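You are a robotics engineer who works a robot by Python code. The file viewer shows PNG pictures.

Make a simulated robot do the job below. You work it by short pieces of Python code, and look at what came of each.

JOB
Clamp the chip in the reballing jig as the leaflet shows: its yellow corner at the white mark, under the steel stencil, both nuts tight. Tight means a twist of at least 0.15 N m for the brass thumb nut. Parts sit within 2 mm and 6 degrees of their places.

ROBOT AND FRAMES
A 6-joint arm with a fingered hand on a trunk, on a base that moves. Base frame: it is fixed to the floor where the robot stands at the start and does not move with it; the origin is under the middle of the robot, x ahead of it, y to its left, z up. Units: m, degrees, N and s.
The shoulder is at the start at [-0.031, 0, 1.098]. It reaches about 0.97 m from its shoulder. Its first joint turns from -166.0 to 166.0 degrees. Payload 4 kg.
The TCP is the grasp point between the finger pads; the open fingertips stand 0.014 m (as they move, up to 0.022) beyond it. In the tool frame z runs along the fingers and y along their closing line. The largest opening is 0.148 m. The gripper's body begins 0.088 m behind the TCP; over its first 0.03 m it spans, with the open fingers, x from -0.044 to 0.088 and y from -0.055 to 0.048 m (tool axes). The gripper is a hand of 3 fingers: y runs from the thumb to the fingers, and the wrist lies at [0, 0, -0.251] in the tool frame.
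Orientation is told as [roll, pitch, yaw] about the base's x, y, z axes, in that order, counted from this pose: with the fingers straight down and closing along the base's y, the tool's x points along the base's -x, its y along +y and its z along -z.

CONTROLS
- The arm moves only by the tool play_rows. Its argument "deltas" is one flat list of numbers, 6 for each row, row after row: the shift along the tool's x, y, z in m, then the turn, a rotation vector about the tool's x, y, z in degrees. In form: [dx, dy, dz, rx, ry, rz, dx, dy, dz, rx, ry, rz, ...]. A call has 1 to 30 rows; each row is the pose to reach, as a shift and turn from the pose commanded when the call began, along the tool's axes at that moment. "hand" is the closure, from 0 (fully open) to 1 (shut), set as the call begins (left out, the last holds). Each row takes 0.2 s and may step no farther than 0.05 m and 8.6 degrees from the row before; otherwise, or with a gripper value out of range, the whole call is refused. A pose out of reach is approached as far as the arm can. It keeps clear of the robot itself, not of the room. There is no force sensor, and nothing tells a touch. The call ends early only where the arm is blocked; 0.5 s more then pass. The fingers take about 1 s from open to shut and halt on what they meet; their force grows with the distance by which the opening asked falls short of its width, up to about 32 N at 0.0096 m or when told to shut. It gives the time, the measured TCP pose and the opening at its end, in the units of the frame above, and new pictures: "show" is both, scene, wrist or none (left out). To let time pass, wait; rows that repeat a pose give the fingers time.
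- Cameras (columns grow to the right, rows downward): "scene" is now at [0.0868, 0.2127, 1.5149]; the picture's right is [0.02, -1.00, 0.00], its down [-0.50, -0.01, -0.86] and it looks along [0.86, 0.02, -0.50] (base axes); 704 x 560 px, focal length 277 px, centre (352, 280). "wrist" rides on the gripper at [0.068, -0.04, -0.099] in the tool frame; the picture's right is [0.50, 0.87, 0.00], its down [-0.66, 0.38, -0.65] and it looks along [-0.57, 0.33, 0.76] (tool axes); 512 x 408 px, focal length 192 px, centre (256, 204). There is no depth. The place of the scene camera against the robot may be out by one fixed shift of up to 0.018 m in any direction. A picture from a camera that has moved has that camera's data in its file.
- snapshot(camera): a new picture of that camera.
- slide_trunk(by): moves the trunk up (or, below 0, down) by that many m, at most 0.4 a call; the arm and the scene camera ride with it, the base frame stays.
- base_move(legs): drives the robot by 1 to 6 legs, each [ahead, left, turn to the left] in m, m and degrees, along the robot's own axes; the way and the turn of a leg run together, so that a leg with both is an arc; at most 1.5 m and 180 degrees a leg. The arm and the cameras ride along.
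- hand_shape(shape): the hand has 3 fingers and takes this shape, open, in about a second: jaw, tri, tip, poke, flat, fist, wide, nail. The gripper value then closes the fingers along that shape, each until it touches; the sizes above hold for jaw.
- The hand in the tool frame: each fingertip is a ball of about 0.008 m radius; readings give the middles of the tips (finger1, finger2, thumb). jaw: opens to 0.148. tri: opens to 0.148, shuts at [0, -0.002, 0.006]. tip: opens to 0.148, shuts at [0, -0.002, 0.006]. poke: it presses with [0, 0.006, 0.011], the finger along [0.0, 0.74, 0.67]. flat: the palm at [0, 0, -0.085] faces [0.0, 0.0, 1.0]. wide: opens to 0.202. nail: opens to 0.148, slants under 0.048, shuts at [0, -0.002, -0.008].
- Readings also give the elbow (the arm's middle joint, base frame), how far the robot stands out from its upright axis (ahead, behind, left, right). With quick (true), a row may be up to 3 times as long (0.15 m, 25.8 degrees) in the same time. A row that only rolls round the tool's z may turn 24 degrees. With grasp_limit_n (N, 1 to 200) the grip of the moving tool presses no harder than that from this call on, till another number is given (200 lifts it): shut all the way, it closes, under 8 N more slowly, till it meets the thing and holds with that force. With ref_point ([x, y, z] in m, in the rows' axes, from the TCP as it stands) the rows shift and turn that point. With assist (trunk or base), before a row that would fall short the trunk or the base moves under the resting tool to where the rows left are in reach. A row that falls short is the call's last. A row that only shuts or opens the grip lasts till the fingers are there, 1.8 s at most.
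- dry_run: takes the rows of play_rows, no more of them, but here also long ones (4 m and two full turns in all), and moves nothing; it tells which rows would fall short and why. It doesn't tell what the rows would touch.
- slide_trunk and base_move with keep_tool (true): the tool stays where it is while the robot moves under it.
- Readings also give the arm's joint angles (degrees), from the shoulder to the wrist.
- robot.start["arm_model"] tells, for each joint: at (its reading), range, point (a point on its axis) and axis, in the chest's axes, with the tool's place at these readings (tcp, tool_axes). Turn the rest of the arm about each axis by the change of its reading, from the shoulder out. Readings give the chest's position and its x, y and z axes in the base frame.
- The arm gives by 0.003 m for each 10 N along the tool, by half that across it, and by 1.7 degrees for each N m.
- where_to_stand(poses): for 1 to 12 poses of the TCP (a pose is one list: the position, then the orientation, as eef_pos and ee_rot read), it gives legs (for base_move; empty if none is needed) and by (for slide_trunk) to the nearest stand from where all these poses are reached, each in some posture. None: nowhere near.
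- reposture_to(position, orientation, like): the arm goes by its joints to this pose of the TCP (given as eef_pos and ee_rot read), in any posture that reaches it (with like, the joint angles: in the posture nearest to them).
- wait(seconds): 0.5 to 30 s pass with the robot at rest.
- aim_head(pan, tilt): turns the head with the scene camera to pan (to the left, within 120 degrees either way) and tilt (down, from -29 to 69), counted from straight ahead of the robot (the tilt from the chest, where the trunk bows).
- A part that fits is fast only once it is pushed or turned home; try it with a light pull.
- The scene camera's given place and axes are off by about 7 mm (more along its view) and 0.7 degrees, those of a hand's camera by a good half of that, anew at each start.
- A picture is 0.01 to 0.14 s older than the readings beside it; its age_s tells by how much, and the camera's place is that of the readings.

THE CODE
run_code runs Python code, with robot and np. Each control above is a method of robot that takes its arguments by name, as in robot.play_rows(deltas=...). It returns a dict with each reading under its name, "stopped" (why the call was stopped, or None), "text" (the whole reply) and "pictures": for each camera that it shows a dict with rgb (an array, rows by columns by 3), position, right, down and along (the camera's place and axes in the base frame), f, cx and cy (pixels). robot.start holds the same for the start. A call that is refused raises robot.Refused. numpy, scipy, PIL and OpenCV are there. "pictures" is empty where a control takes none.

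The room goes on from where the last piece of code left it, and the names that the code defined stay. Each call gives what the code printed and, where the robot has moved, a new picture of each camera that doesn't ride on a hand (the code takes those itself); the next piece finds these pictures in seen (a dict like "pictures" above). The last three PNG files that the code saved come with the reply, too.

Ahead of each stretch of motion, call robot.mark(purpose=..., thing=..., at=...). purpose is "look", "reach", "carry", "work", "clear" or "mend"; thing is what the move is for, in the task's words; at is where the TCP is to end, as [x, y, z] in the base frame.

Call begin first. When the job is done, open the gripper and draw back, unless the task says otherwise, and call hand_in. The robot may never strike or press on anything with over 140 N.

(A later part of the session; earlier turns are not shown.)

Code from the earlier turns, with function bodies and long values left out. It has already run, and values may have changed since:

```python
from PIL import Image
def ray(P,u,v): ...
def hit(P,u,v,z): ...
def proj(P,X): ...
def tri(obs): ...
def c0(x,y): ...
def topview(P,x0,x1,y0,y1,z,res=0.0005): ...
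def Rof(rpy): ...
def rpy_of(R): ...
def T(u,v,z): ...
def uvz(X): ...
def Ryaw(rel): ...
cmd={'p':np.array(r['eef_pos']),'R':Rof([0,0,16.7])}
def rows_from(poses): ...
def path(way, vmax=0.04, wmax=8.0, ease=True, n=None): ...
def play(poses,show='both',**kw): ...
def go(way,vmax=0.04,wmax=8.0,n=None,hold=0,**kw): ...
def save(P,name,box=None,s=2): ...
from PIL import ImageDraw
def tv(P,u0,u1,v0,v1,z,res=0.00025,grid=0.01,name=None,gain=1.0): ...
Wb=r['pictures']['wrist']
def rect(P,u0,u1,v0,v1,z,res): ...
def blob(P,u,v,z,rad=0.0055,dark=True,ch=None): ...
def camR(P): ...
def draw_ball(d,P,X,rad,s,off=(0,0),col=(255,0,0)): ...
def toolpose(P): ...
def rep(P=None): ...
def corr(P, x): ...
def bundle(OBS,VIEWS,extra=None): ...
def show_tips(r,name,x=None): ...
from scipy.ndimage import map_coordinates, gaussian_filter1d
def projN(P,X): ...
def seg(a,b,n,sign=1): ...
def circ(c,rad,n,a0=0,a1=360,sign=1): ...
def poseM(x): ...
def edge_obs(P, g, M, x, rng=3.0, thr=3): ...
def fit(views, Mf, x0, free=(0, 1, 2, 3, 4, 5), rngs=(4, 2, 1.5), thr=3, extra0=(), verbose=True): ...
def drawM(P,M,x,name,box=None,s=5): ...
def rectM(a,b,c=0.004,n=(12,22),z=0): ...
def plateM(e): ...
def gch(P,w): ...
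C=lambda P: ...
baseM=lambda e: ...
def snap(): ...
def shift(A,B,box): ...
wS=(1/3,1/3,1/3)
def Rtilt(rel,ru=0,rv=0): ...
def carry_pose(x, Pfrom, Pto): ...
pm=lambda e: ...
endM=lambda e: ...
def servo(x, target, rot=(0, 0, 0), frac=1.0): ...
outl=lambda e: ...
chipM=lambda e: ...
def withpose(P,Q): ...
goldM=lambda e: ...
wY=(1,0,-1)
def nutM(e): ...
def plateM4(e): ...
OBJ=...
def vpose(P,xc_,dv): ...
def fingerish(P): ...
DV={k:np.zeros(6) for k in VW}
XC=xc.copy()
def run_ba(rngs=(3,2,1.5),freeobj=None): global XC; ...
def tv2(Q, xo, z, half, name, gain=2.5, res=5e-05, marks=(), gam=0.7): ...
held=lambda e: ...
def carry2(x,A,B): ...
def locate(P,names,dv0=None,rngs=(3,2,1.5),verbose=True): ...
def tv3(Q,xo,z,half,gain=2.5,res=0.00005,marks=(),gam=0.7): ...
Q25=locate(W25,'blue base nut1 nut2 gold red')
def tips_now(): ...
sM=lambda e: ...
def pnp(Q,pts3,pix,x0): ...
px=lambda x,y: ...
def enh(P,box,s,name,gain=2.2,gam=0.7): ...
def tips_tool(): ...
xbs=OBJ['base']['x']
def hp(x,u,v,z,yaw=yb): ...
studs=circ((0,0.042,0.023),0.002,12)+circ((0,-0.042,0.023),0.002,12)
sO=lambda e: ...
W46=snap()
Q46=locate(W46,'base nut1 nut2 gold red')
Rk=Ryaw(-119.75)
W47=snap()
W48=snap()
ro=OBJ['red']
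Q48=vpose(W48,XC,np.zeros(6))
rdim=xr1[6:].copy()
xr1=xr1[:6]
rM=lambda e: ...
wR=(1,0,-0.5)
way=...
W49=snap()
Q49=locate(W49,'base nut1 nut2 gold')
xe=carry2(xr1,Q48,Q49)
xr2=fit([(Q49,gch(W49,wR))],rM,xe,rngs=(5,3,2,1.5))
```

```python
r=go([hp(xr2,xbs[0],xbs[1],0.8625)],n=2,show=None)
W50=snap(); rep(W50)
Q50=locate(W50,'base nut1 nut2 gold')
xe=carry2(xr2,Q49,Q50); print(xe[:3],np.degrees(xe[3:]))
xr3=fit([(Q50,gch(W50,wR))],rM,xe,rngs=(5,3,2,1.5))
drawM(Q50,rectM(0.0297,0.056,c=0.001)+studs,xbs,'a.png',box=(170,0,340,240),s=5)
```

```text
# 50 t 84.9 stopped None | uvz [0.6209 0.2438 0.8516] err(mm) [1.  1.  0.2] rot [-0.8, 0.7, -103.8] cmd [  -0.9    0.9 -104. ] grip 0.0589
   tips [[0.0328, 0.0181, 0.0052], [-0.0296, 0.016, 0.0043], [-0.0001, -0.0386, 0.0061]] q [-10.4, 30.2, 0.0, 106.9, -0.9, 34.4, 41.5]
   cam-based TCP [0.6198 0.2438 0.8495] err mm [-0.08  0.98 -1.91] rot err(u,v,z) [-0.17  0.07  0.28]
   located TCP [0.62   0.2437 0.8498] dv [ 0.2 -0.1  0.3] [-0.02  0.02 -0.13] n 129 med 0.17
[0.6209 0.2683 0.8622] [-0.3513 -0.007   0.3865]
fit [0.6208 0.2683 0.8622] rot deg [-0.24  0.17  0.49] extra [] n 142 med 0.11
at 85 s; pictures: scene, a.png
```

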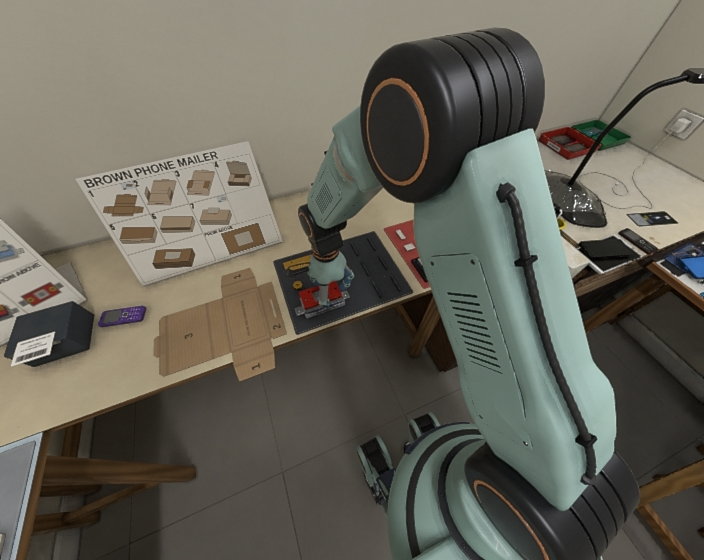

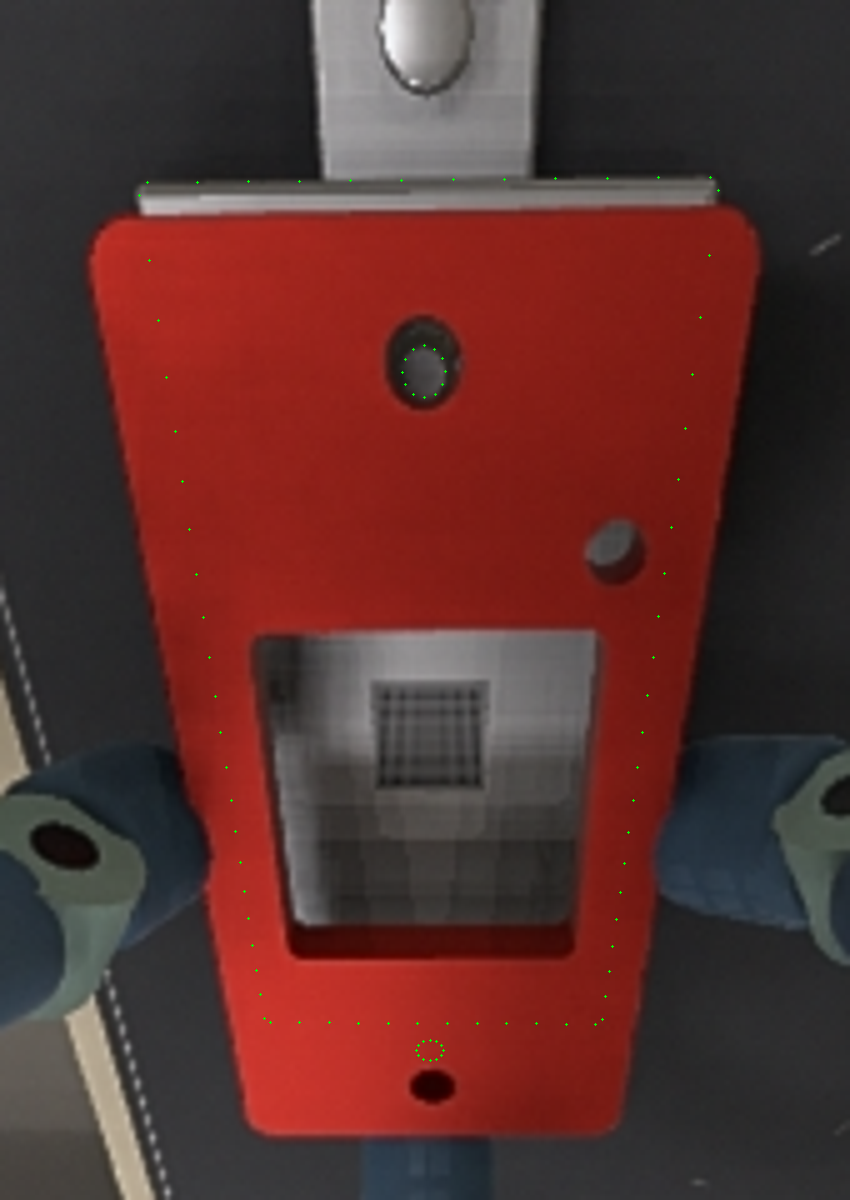

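```python
p_=cmd['p']+T(-0.0002,-0.0012,0); R_=cmd['R']
r=play([(p_+T(0,0,-0.0005),R_),(p_+T(0,0,-0.003),R_),(p_+T(0,0,-0.006),R_),(p_+T(0,0,-0.009),R_)],show=None)
W51=snap(); rep(W51)
Q51=locate(W51,'base nut1 nut2 gold')
xe=carry2(xr3,Q50,Q51); print(xe[:3],np.degrees(xe[3:]))
xr4=fit([(Q51,gch(W51,wR))],rM,xe,rngs=(5,3,2,1.5))
save(W51,'a.png',box=(170,0,340,240),s=5)
```

```text
# 51 t 86.0 stopped None | uvz [0.6208 0.2429 0.8427] err(mm) [1.  1.3 0.3] rot [-0.8, 0.7, -103.8] cmd [  -0.9    0.9 -104. ] grip 0.0585
   tips [[0.0328, 0.0181, 0.0052], [-0.0296, 0.016, 0.0043], [-0.0001, -0.0386, 0.0061]] q [-10.2, 31.1, 0.0, 107.0, -0.9, 33.3, 41.4]
   cam-based TCP [0.6207 0.2422 0.8418] err mm [ 1.02  0.6  -0.66] rot err(u,v,z) [-0.21  0.04  0.24]
   located TCP [0.6197 0.2425 0.8415] dv [-1.1  0.3 -0.2] [ 0.01  0.05 -0.03] n 126 med 0.2
[0.6204 0.2672 0.8539] [-0.2479  0.1734  0.5502]
fit [0.6204 0.2671 0.854 ] rot deg [0.   0.17 0.5 ] extra [] n 141 med 0.1
at 86 s; pictures: scene, a.png
```

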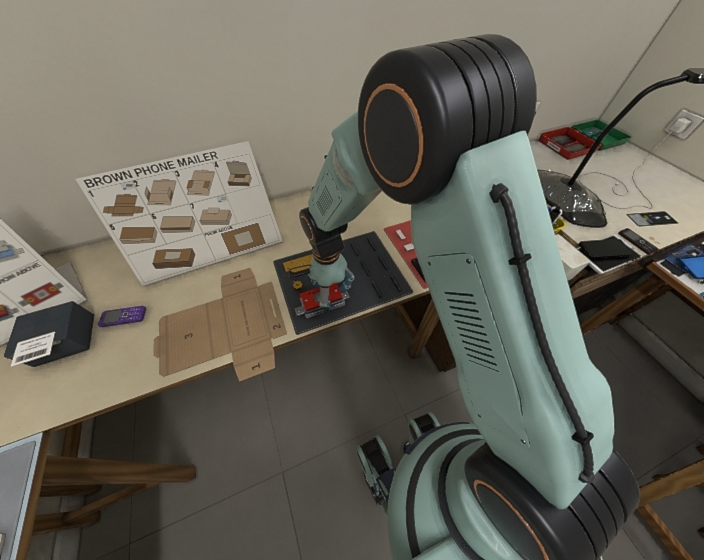

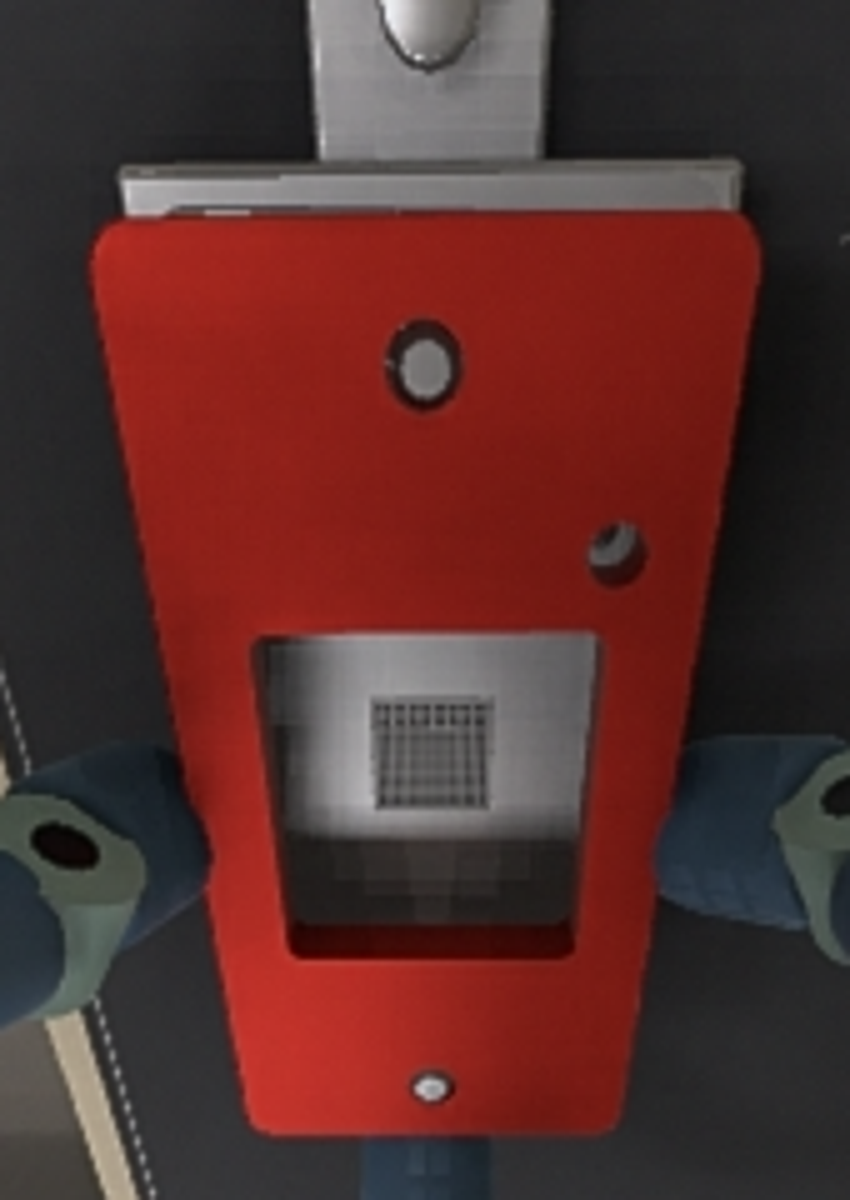

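```python
r=go([(cmd['p']+T(0,0,-0.0088),cmd['R'])],n=3,show=None)
W52=snap(); rep(W52)
Q52=locate(W52,'base nut1 nut2 gold')
xe=carry2(xr4,Q51,Q52); print(xe[:3],np.degrees(xe[3:]))
xr5=fit([(Q52,gch(W52,wR))],rM,xe,rngs=(5,3,2,1.5))
save(W52,'a.png',box=(170,0,340,240),s=4)
if xr5[2]<0.8485:
    robot.mark(purpose="clear", thing="red top frame", at=list(map(float,T(0.632,0.262,0.872))))
    p_=cmd['p'].copy(); R_=cmd['R']
    r=play([(p_+T(0,0,0.0005),R_)]*2+[(p_+T(0,0,0.006),R_),(p_+T(0,0,0.018),R_),(p_+T(0.002,0.003,0.030),Ryaw(-120)),(p_+T(0.008,0.012,0.037),Ryaw(-120)),(T(0.634,0.262,0.873),Ryaw(-120))],hand=0.45,show=None)
    W53=snap(); rep(W53); Q53=locate(W53,'base nut1 nut2 gold')
    xr6=fit([(Q53,gch(W53,wR))],rM,xr5,rngs=(3,2,1.5))
    save(W53,'b.png',s=2.5)
```

```text
# 52 t 86.8 stopped None | uvz [0.6188 0.2421 0.8353] err(mm) [-1.   0.5  1.7] rot [-0.8, 0.7, -103.7] cmd [  -0.9    0.9 -104. ] grip 0.0585
   tips [[0.0328, 0.0181, 0.0052], [-0.0296, 0.016, 0.0043], [-0.0001, -0.0386, 0.0061]] q [-10.2, 32.0, 0.0, 106.9, -0.9, 32.4, 41.3]
   cam-based TCP [0.6195 0.244  0.8348] err mm [-0.2   2.38  1.19] rot err(u,v,z) [-0.25 -0.03  0.23]
   located TCP [0.618  0.2434 0.836 ] dv [-1.5 -0.6  1.1] [ 0.06  0.06 -0.01] n 123 med 0.25
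[0.6187 0.2679 0.8484] [0.0101 0.104  0.5029]
fit [0.6186 0.268  0.8487] rot deg [-0.   -0.12  0.5 ] extra [] n 137 med 0.17
at 87 s; pictures: scene, a.png
```

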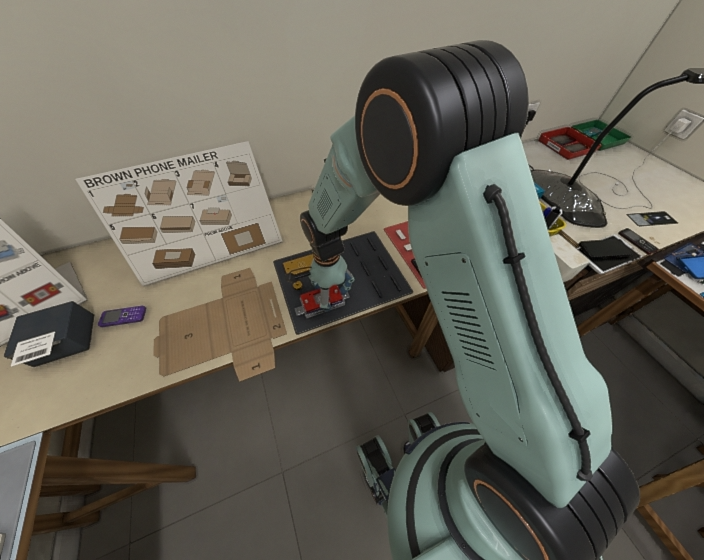

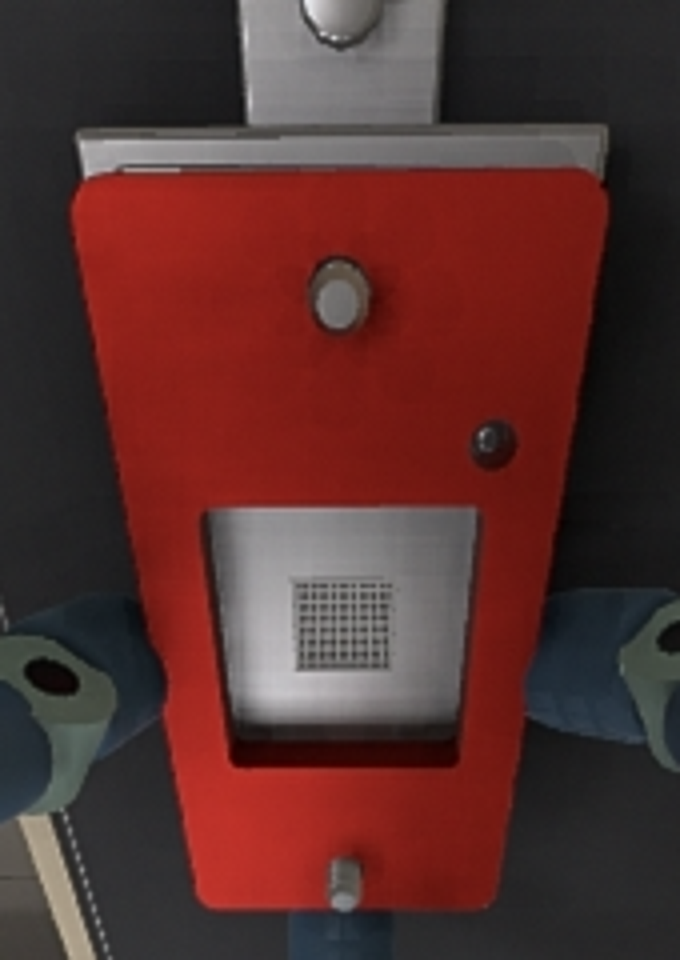

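```python
robot.mark(purpose="clear", thing="red top frame", at=list(map(float,T(0.634,0.255,0.873))))
p_=cmd['p'].copy(); R_=cmd['R']
r=play([(p_+T(0,0,0.0005),R_)]*2+[(p_+T(0,0,0.006),R_),(p_+T(0,0,0.018),R_),(p_+T(0.002,0.002,0.030),Ryaw(-120)),(p_+T(0.008,0.008,0.037),Ryaw(-120)),(T(0.634,0.255,0.873),Ryaw(-120))],hand=0.45,show=None)
W53=snap(); rep(W53); Q53=locate(W53,'base nut1 nut2 gold')
xr6=fit([(Q53,gch(W53,wR))],rM,np.array([0.6205,0.2671,0.847,0,0,0.005]),rngs=(3,2,1.5))
save(W53,'b.png',s=3)
```

```text
# 53 t 89.2 stopped None | uvz [0.6354 0.2568 0.8725] err(mm) [ 1.4  1.8 -0.5] rot [-0.2, -0.2, -103.2] cmd [   0.     0.  -103.4] grip 0.081
   tips [[0.0417, 0.024, 0.0056], [-0.0413, 0.0236, 0.0059], [0.0, -0.0487, 0.0063]] q [-12.1, 29.5, 0.0, 103.1, -3.0, 38.9, 44.3]
   cam-based TCP [0.6354 0.2556 0.8718] err mm [ 1.36  0.65 -1.25] rot err(u,v,z) [-0.11  0.16  0.14]
   located TCP [0.6337 0.2557 0.8712] dv [-1.6  0.1 -0.6] [-0.02  0.06 -0.08] n 145 med 0.14
fit [0.6202 0.2673 0.8466] rot deg [-0.62  0.23  0.5 ] extra [] n 136 med 0.17
at 89 s; pictures: scene, b.png
```

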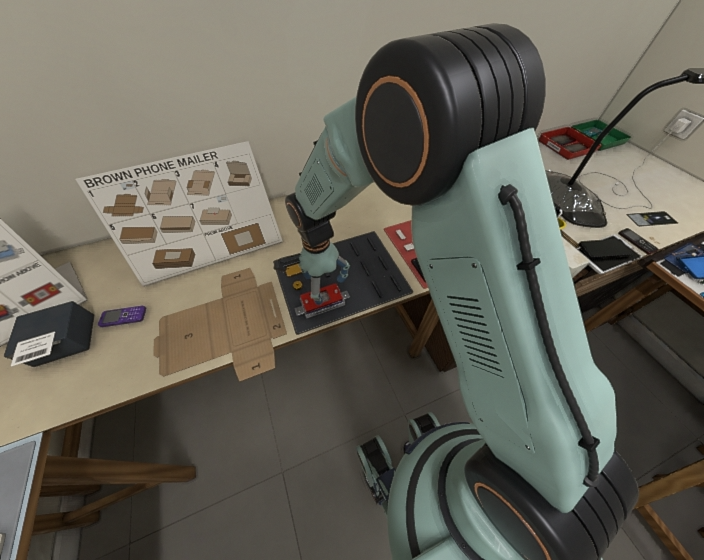

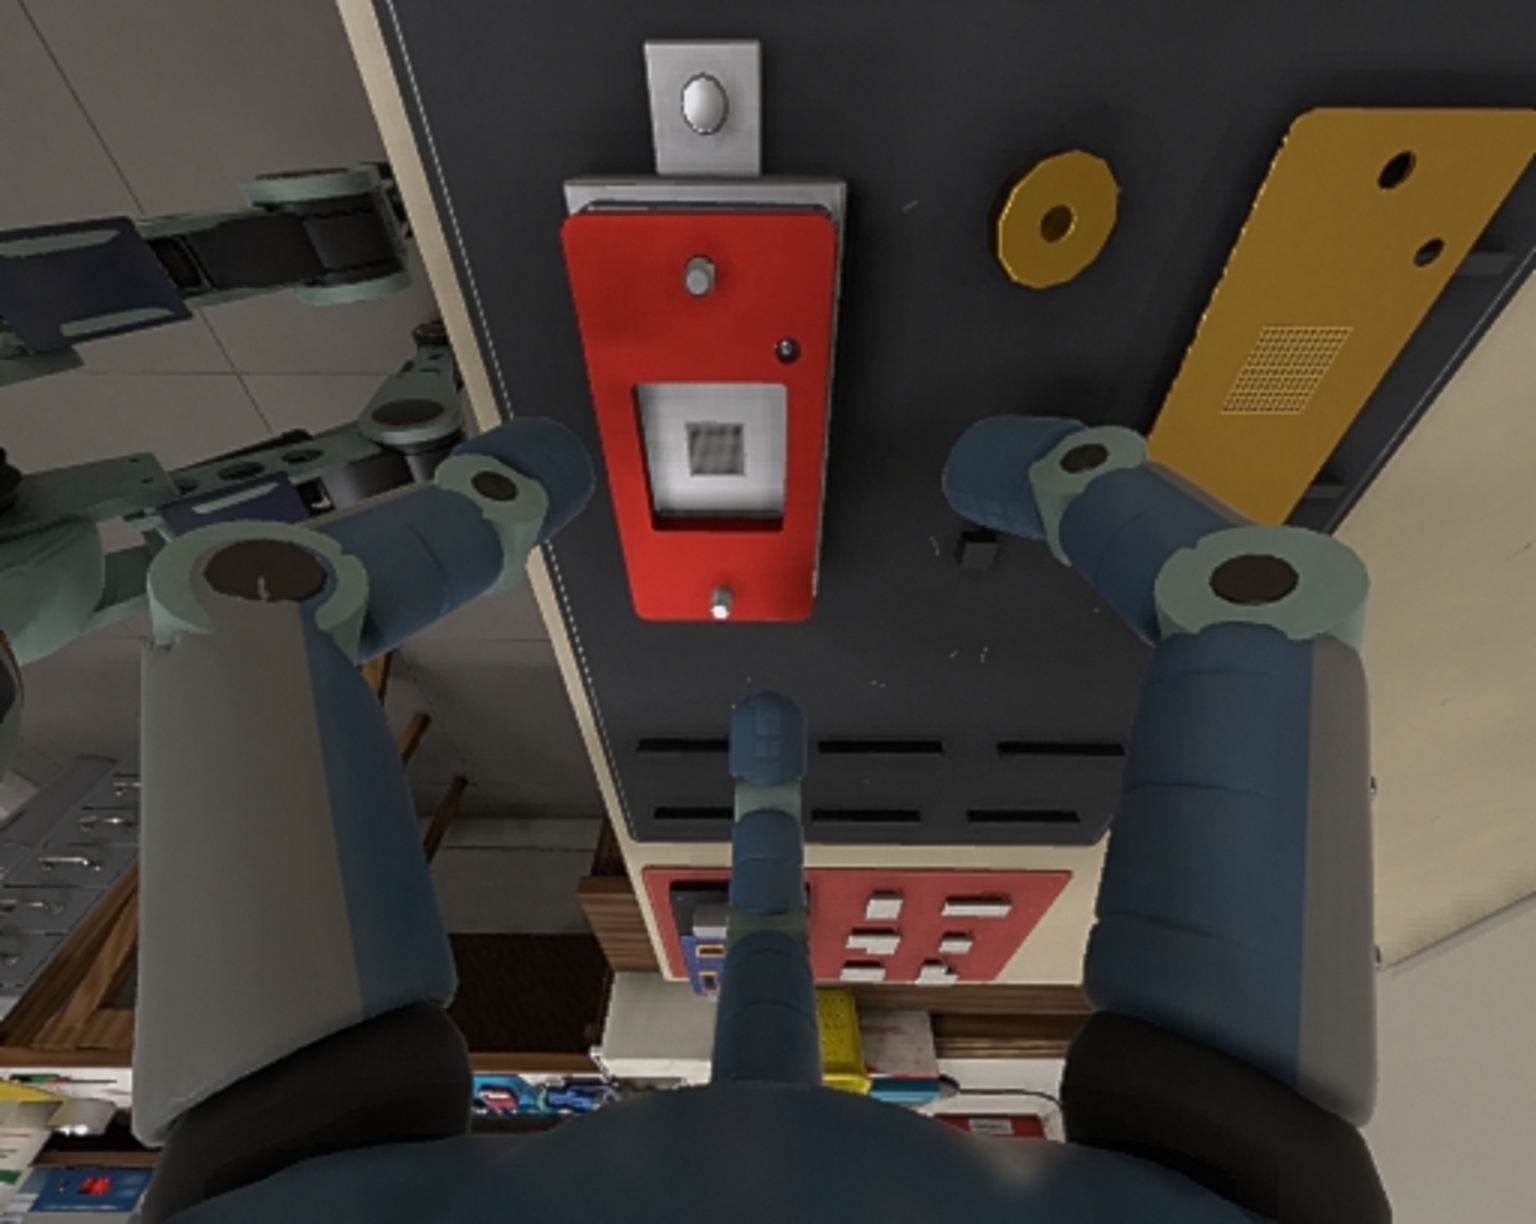

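```python
def nutview(Q,n,name,s=12):
    o=OBJ[n]['x']; c=proj(Q,T(o[0],o[1],o[2]-0.005)); box=(int(c[0])-42,int(c[1])-40,int(c[0])+42,int(c[1])+40)
    im=enh(Q,box,s,'tmp.jpg',gain=2.5,gam=0.6); d=ImageDraw.Draw(im)
    for dz,col in ((0,(255,0,0)),(0.008,(0,255,0)),(0.010,(0,255,255)),(0.0151,(255,0,255))):
        pp=projN(Q,np.array([T(o[0]+0.0125*np.cos(k),o[1]+0.0125*np.sin(k),o[2]-dz) for k in np.linspace(0,2*np.pi,40)]))
        for q in (pp-box[:2])*s: d.ellipse([q[0]-1.5,q[1]-1.5,q[0]+1.5,q[1]+1.5],fill=col)
    im.save(name)
nutview(Q25,'nut2','a.png'); nutview(vpose(Wb,XC,DV['b']),'nut2','b.png')
```

```text
at 89 s; pictures: a.png, b.png
```

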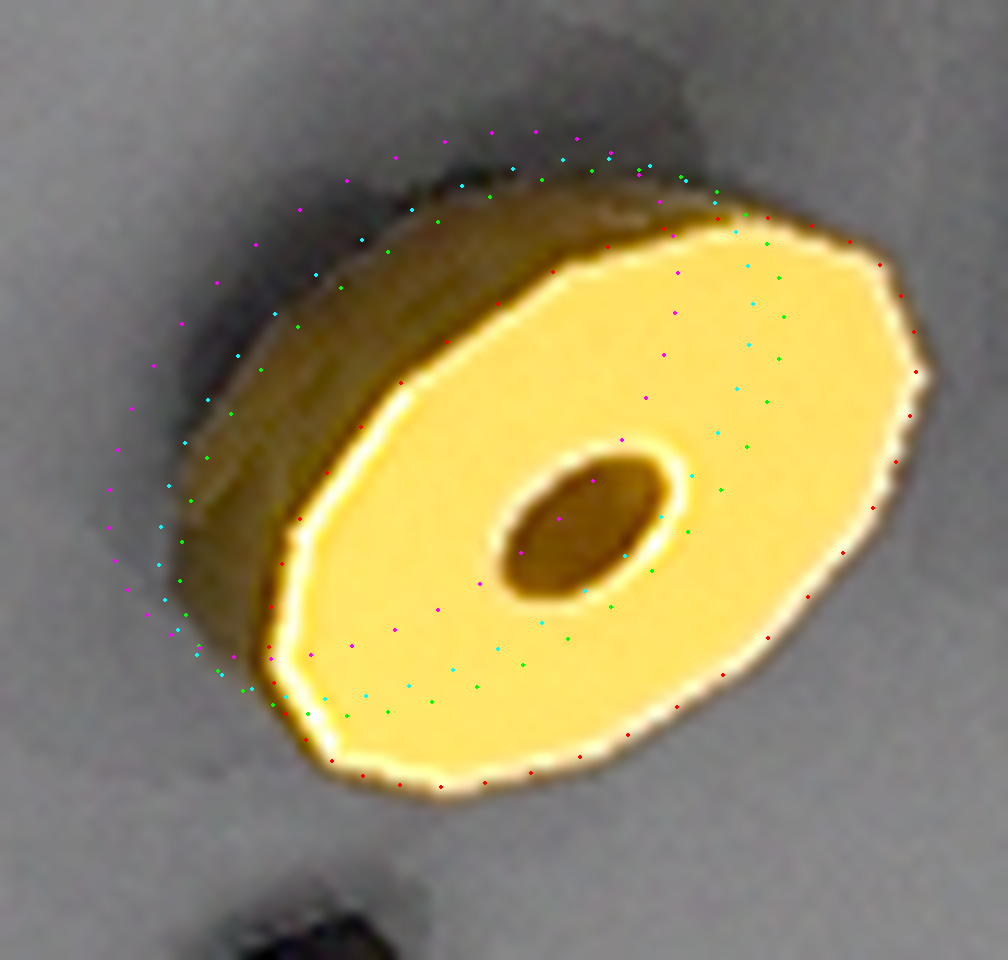

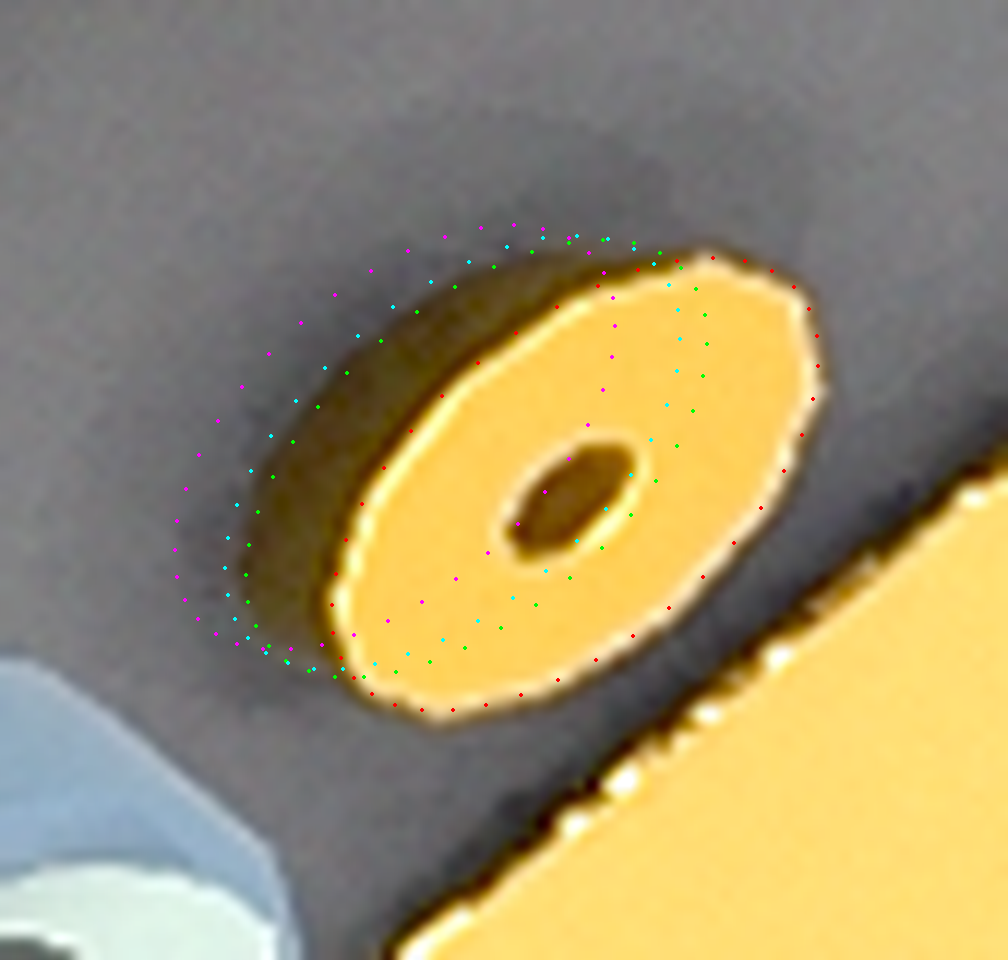

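```python
robot.mark(purpose="reach", thing="first brass thumb nut", at=list(map(float,T(0.6964,0.3146,0.8192))))
r=go([(T(0.680,0.300,0.868),Ryaw(-60)),(T(0.6964,0.3146,0.842),Ryaw(-30))],vmax=0.02,wmax=8.4,hand=0.72,show=None)
W54=snap(); rep(W54)
OBJ['redj']=dict(M=lambda e:rM(e),w=wR,x=np.array([0.6203,0.2672,0.8466,0,0,np.radians(0.45)]))
Q54=locate(W54,'nut1 nut2 gold')
save(W54,'a.png',s=2.5)
```

```text
# 54 t 92.3 stopped None | uvz [0.6953 0.3137 0.8415] err(mm) [-1.1 -0.9 -0.5] rot [-0.2, 0.2, -13.7] cmd [  0.    0.  -13.4] grip 0.0407
   tips [[0.0253, 0.0138, 0.0056], [-0.0255, 0.0153, 0.0061], [0.0003, -0.0291, 0.0063]] q [-16.5, 41.5, 0.0, 85.1, -3.7, 45.2, -40.9]
   cam-based TCP [0.6958 0.315  0.8408] err mm [-0.61  0.38 -1.19] rot err(u,v,z) [-0.11  0.29 -0.09]
   located TCP [0.6984 0.3142 0.8392] dv [ 2.6 -0.8 -1.6] [-0.03  0.07  0.  ] n 111 med 0.18
at 92 s; pictures: scene, a.png
```

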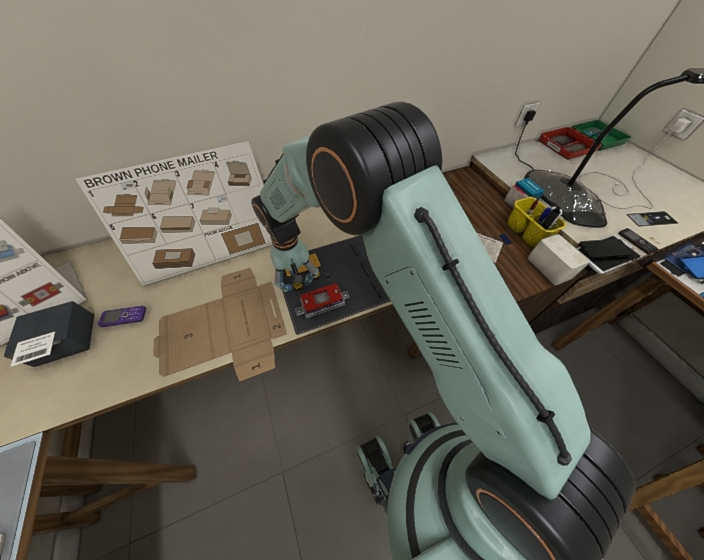

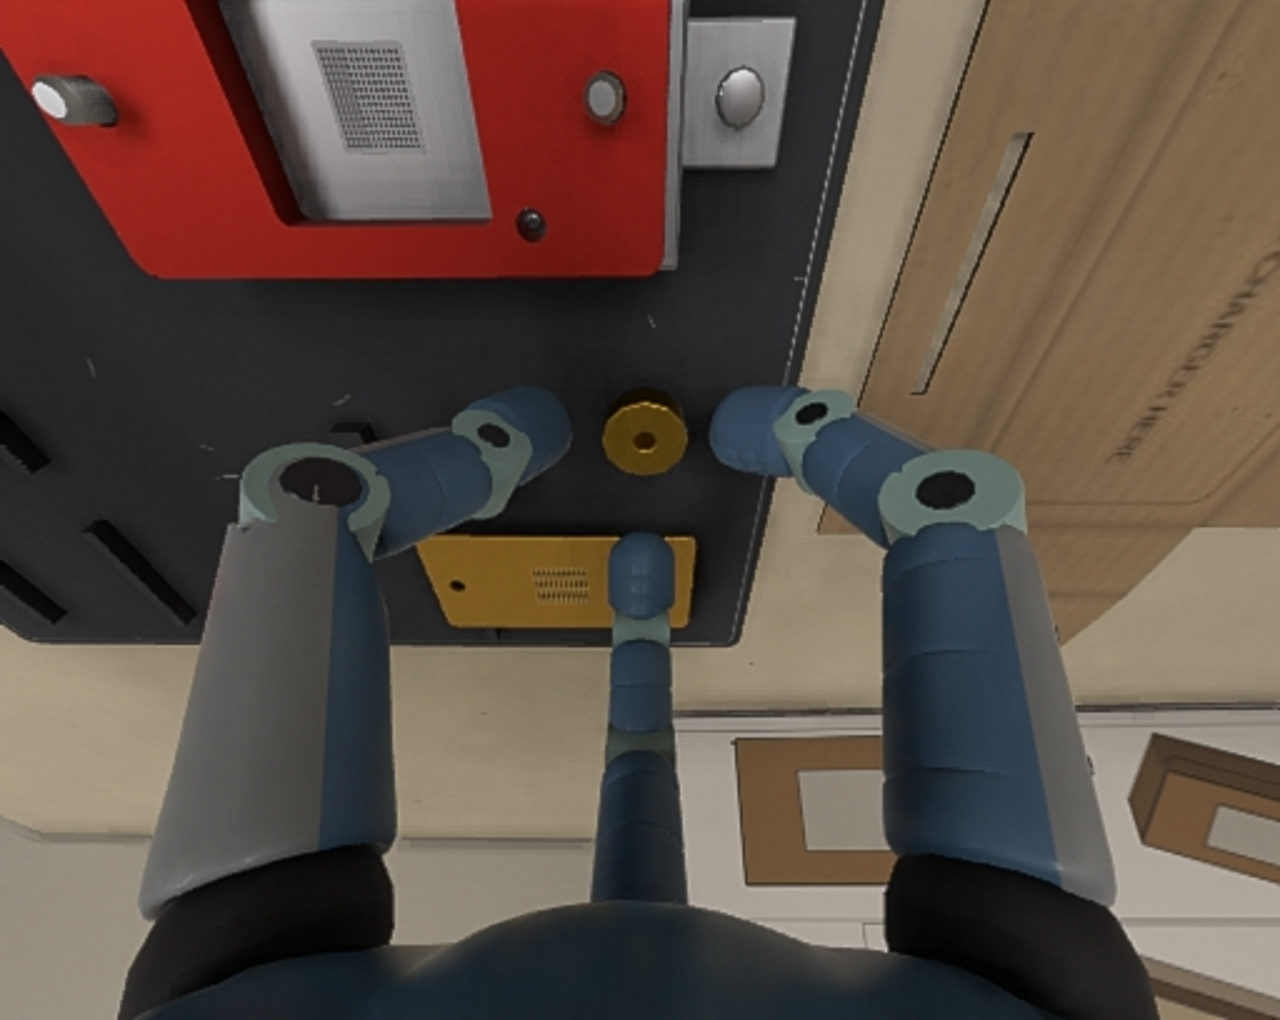

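```python
Q54=locate(W54,'nut1 gold redj')
tq=uvz(toolpose(W54)[0])
r=go([(T(0.6952,0.3152,0.8196),Ryaw(-30))],vmax=0.01,show=None)
W55a=snap(); rep(W55a); Q55a=locate(W55a,'nut1 gold redj')
r=go([(cmd['p'],cmd['R'])],n=1,hand=0.92,grasp_limit_n=8,show=None)
W55=snap(); rep(W55); Q55=locate(W55,'gold redj')
nM=lambda e:nutM([0.01235,0.0032])
n1=fit([(Q55,gch(W55,wY))],nM,OBJ['nut1']['x'][:6],free=(0,1),rngs=(5,3,2,1.5))
save(W55a,'a.png',box=(186,130,326,270),s=7); save(W55,'b.png',box=(186,130,326,270),s=7)
```

```text
located TCP [0.6978 0.3143 0.8397] dv [ 2.  -0.7 -1.1] [ 0.11  0.22 -0.14] n 207 med 0.17
# 55 t 93.6 stopped None | uvz [0.6949 0.3151 0.818 ] err(mm) [-0.3 -0.1 -1.6] rot [-0.2, 0.2, -13.7] cmd [  0.    0.  -13.4] grip 0.0407
   tips [[0.0253, 0.0138, 0.0056], [-0.0255, 0.0153, 0.0061], [0.0003, -0.0291, 0.0063]] q [-16.5, 43.7, 0.0, 85.2, -3.8, 42.9, -40.5]
   cam-based TCP [0.6959 0.3153 0.8167] err mm [ 0.66  0.13 -2.9 ] rot err(u,v,z) [-0.17  0.22 -0.15]
   located TCP [0.6964 0.3151 0.8172] dv [ 0.5 -0.2  0.5] [ 0.14  0.19 -0.16] n 187 med 0.2
# 56 t 94.5 stopped None | uvz [0.6949 0.3151 0.818 ] err(mm) [-0.3 -0.1 -1.6] rot [-0.2, 0.2, -13.7] cmd [  0.    0.  -13.4] grip 0.0233
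   tips [[0.0156, 0.0091, 0.0057], [-0.0154, 0.0093, 0.0045], [0.0005, -0.0172, 0.0048]] q [-16.5, 43.7, 0.0, 85.2, -3.8, 42.9, -40.5]
   cam-based TCP [0.6958 0.3152 0.8167] err mm [ 0.64  0.04 -2.89] rot err(u,v,z) [-0.17  0.21 -0.15]
   located TCP [0.6965 0.315  0.8165] dv [ 0.7 -0.3 -0.2] [-0.02  0.14 -0.13] n 144 med 0.19
fit [0.6969 0.3161 0.8291] rot deg [0. 0. 0.] extra [] n 36 med 0.18
at 95 s; pictures: scene, a.png, b.png
```

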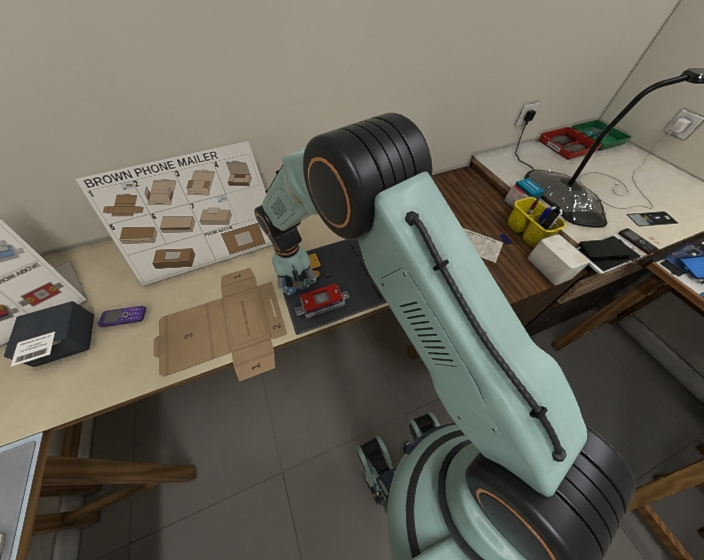

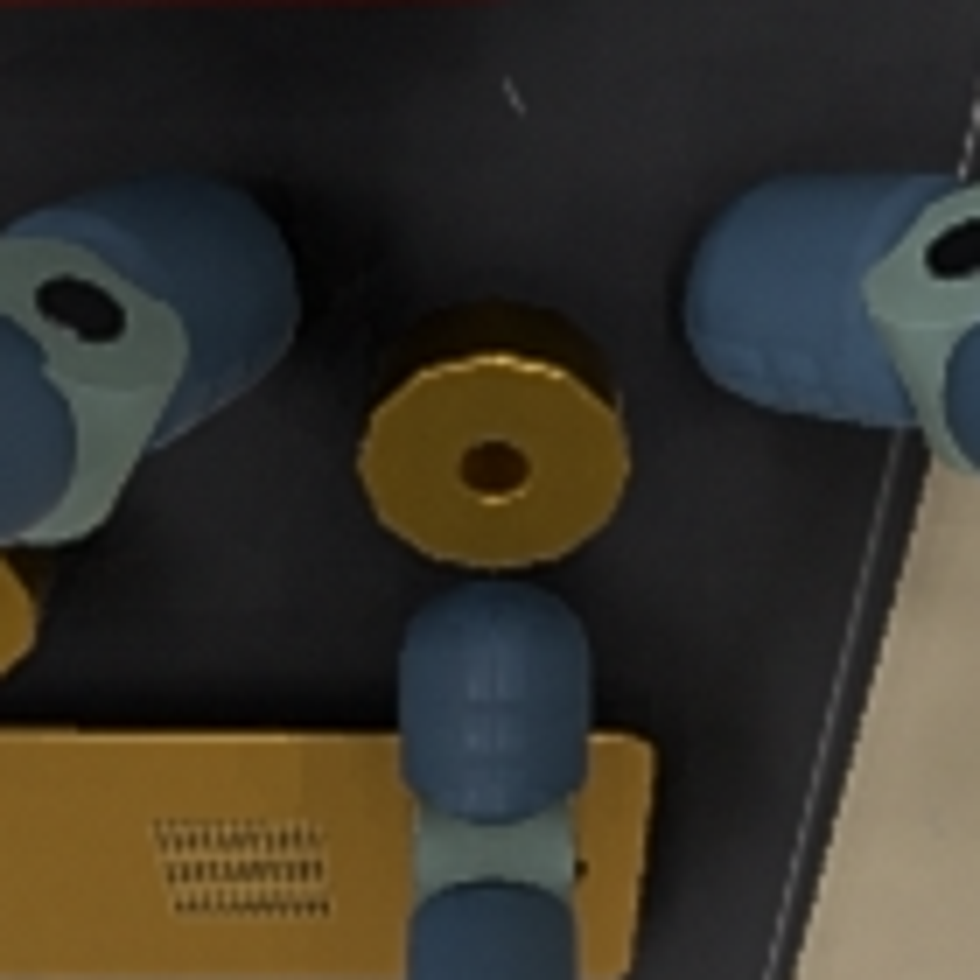

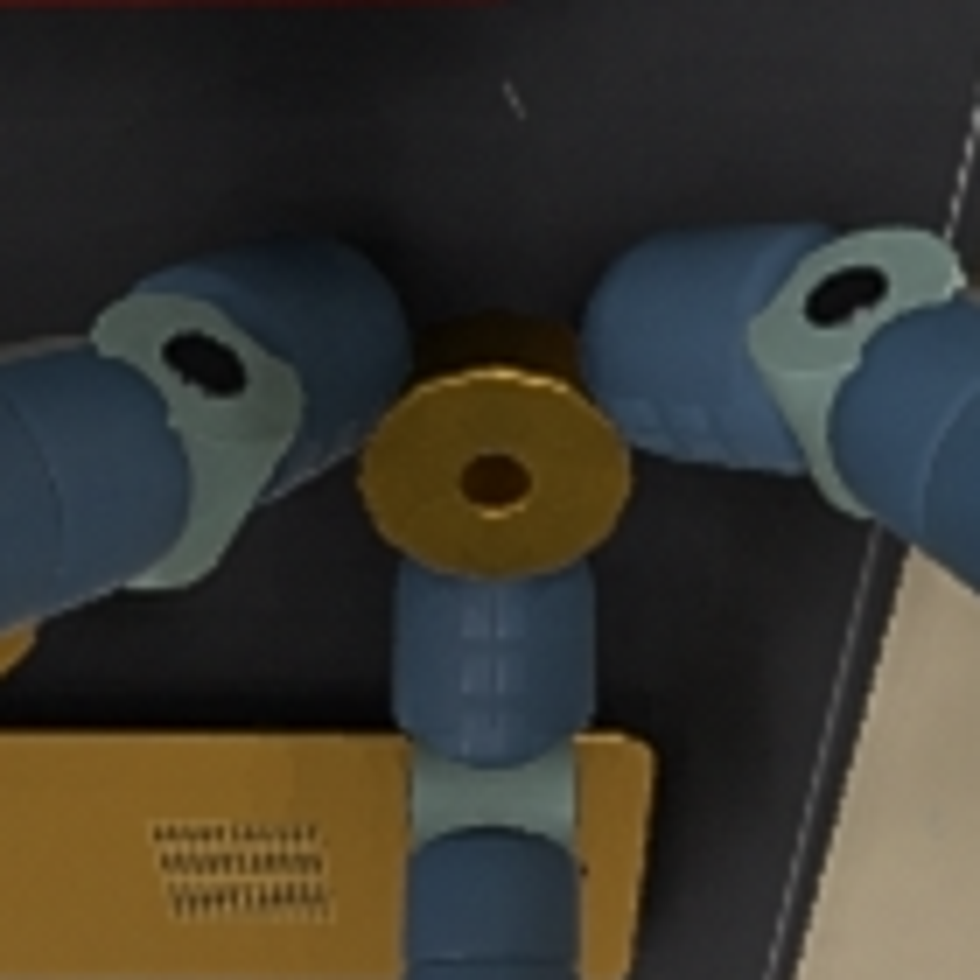

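```python
SL=np.array([xbs[0]-0.042*np.sin(xbs[5]),xbs[1]+0.042]); SR=np.array([xbs[0]+0.042*np.sin(xbs[5]),xbs[1]-0.042]); print(SL,SR)
robot.mark(purpose="carry", thing="first brass thumb nut", at=list(map(float,T(SL[0],SL[1],0.849))))
way=[(T(0.6952,0.3152,0.835),Ryaw(-24)),(T(0.690,0.3148,0.858),Ryaw(0)),(T(0.660,0.312,0.866),Ryaw(40)),(T(0.627,0.3095,0.864),Ryaw(78)),(T(SL[0],SL[1],0.8555),Ryaw(98))]
ps=path(way,vmax=0.012,wmax=8.3); print(len(ps)); print(robot.dry_run(deltas=rows_from(ps))['text'])
r=play(ps,show=None)
W56=snap(); rep(W56); Q56=locate(W56,'redj base')
ne=carry2(n1,Q55,Q56); print(ne[:3],np.degrees(ne[3:]))
n2=fit([(Q56,gch(W56,(0.3,1,-1.3)))],nM,ne,free=(0,1),rngs=(5,3,2,1.5))
print(r['text'])
drawM(Q56,rectM(0.0297,0.056,c=0.001)+studs,xbs,'a.png',box=(110,60,400,330),s=4)
```

```text
[0.6203 0.3091] [0.6206 0.2251]
18
every row is in reach
fingertips at the last pose, as now bent (base frame): [[0.504, 0.455, 0.85], [0.491, 0.484, 0.85], [0.522, 0.481, 0.85]]
# 57 t 98.5 stopped None | uvz [0.6206 0.3099 0.8556] err(mm) [0.3 0.9 0.1] rot [-0.1, -0.3, 114.6] cmd [  0.    0.  114.6] grip 0.0233
   tips [[0.0156, 0.0091, 0.0057], [-0.0154, 0.0093, 0.0045], [0.0005, -0.0172, 0.0048]] q [-18.4, 31.5, 0.0, 103.4, -4.4, 36.6, -166.2]
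   cam-based TCP [0.6207 0.31   0.8546] err mm [ 0.44  0.97 -0.89] rot err(u,v,z) [ 0.06 -0.19 -0.  ]
   located TCP [0.6216 0.3112 0.8545] dv [ 0.8  1.2 -0.1] [ 0.01  0.05 -0.01] n 132 med 0.17
[0.6205 0.3108 0.8671] [  0.381   -0.1423 128.2603]
fit [0.6201 0.3114 0.8671] rot deg [  0.38  -0.14 128.26] extra [] n 36 med 0.11
t: 98.5
eef_pos: [0.5062, 0.4743, 0.8556]
ee_rot: [-0.1, -0.3, 114.6]
grip_width: 0.0233
shape: jaw
fingertips: [[0.0156, 0.0091, 0.0057], [-0.0154, 0.0093, 0.0045], [0.0005, -0.0172, 0.0048]]
joint angles: [-18.4, 31.5, 0.0, 103.4, -4.4, 36.6, -166.2]
elbow: [0.3178, 0.327, 1.3619]
joints allow a turn about the tool's z of: [340.0, 0.0]
trunk travel left (down, up): [-0.25, 0.067]
robot x, y, heading: [0.1156, 0.1923, 16.7]
stands out: [0.521, 0.293, 0.353, 0.26]
chest position: [0.0622, 0.1759, 1.1027]
chest axes: [[0.9464, 0.2839, -0.154], [-0.2874, 0.9578, 0.0], [0.1475, 0.0442, 0.9881]]
head pan, tilt: [-22.0, 54.9]
at 99 s; pictures: scene, a.png
```

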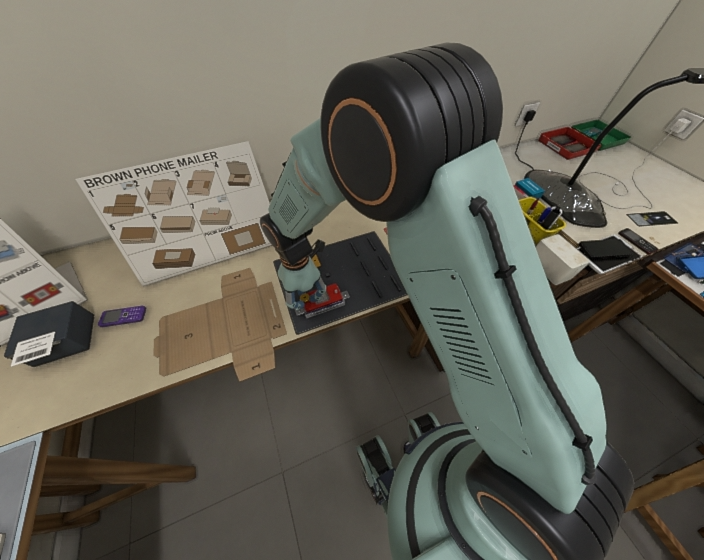

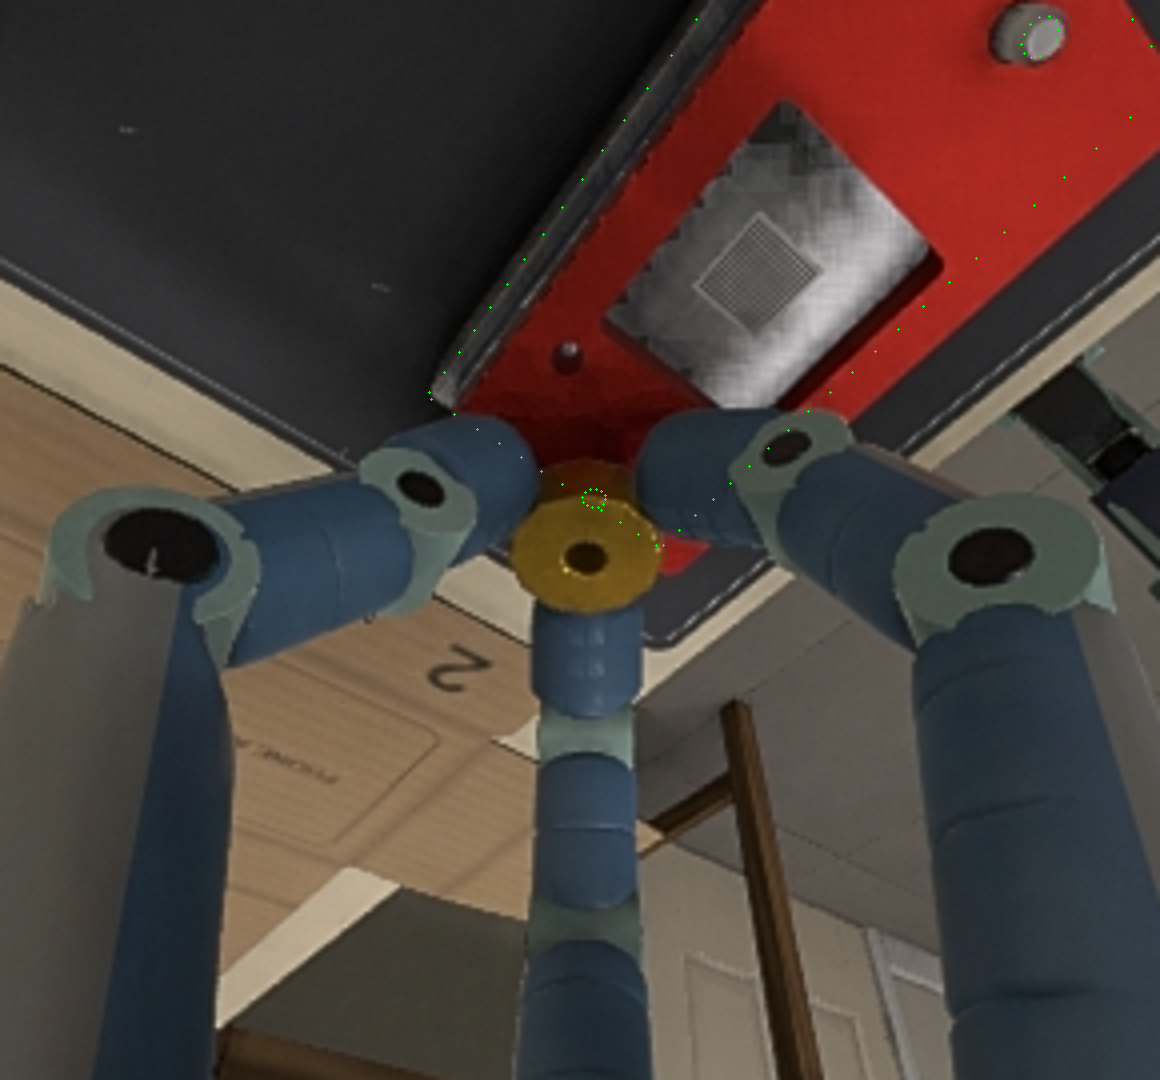

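```python
def gon(e):
    a=e[0]; M=[]
    for k in range(12):
        t_=np.radians(30*k); n_=np.array([np.cos(t_),np.sin(t_),0]); tg=np.array([-np.sin(t_),np.cos(t_),0])
        for s_ in (-0.002,-0.0007,0.0007,0.002): M.append((a*n_+s_*tg,tg))
    return M+circ((0,0,0),e[1],12,sign=-1)
wN=(0.5,0.5,-1)
def fitnut(Q,x0,free=(0,1,5),dims=(0.0122,0.0031),ex=False,verbose=True):
    best=None
    for y0 in (0,10,20):
        x=np.array(x0[:6],float); x[5]+=np.radians(y0)
        x=fit([(Q,gch(Q,wN))],(gon if ex else lambda e:gon(dims)),x,free=free,rngs=(3,1.5,1.5),extra0=dims if ex else (),verbose=False)
        ob=edge_obs(Q,gch(Q,wN),gon(x[6:] if ex else dims),x,1.5,3); R,t=poseM(x); A=np.array([m[0] for m in gon(x[6:] if ex else dims)])@R.T+t
        e=np.mean([min(abs((projN(Q,A[i])-p_)@n_),0.5) for i,p_,n_ in ob])
        if best is None or e<best[0]: best=(e,x)
    if verbose: print('nut',np.round(best[1][:3],5),np.round(np.degrees(best[1][3:6]),1),best[1][6:],round(best[0],3))
    return best[1]
a_=fitnut(Q55a,OBJ['nut1']['x'],ex=True); ND=tuple(a_[6:])
for Q,x0 in ((Q55a,OBJ['nut1']['x']),(Q55,n1),(Q56,n2)): last=fitnut(Q,x0,free=(0,1,2,5),dims=ND)
# stud tips, triangulated
def studtop(Q,S,z=0.8536):
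    p_,i_=blob(Q,S[0],S[1],z,rad=0.0032,dark=False,ch=2); return p_
for nm,S,Qs in (('L',SL,(Q53,Q54,Q55a,Q55)),('R',SR,(Q53,Q54,Q56,Q46))):
    obs=[(Q,*studtop(Q,S)) for Q in Qs]; X,res=tri(obs); print(nm,uvz(X),res)
```

```text
nut [0.6958 0.3162 0.8291] [ 0.   0.  15.8] [0.0122 0.003 ] 0.094
nut [0.6958 0.3162 0.8291] [ 0.   0.  15.6] [] 0.095
nut [0.6963 0.3161 0.8299] [ 0.   0.  16.4] [] 0.143
nut [0.6197 0.3118 0.8663] [  0.4  -0.1 144.8] [] 0.196
L [0.62   0.3093 0.8514] [array([-0., -0.]), array([-0. ,  0.1]), array([-0.2, -0. ]), array([ 0.2, -0. ])]
R [0.6205 0.2247 0.854 ] [array([0.2, 0. ]), array([-0.7,  0.5]), array([ 1. , -0.1]), array([ 0. , -0.7])]
at 99 s; pictures: none, as the robot has not moved
```

```python
ims=[enh(P,(226,165,286,225),10,'tmp.jpg',gain=2.0) for P in (W55a,W55,W56)]
im=Image.new('RGB',(1800,600))
for i,a in enumerate(ims): im.paste(a,(600*i,0))
im.save('a.png')
wN=(0,1,-0.8)
a_=fitnut(Q55a,OBJ['nut1']['x'],ex=True); ND=tuple(a_[6:])
for Q,x0 in ((Q55a,OBJ['nut1']['x']),(Q55,n1),(Q56,n2)): last=fitnut(Q,x0,free=(0,1,2,5),dims=ND)
for P in (W55a,W55,W56):
    g=gch(P,(0,1,-0.8)); 
    rows=range(193,202)
    w=[]
    for y in rows:
        pr=gaussian_filter1d(np.interp(np.arange(230,284,0.1),np.arange(512),g[y]),5,order=1)
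        w.append((pr[350:].argmin()+350-pr[:150].argmax())*0.1)
    print(np.round(w,1))
```

```text
nut [0.696  0.3162 0.8291] [ 0.   0.  15.3] [0.0123 0.003 ] 0.093
nut [0.696  0.3162 0.8291] [ 0.   0.  15.2] [] 0.093
nut [0.6967 0.3162 0.8295] [ 0.  0. 16.] [] 0.137
nut [0.6193 0.3123 0.8655] [  0.4  -0.1 145.2] [] 0.171
[37.6 37.8 38.6 38.9 38.6 37.4 36.9 36.  35.1]
[36.1 37.8 38.3 38.3 38.3 39.1 38.8 38.1 37.2]
[35.7 36.  37.3 37.3 37.3 37.6 38.1 37.8 36.7]
at 99 s; pictures: a.png
```

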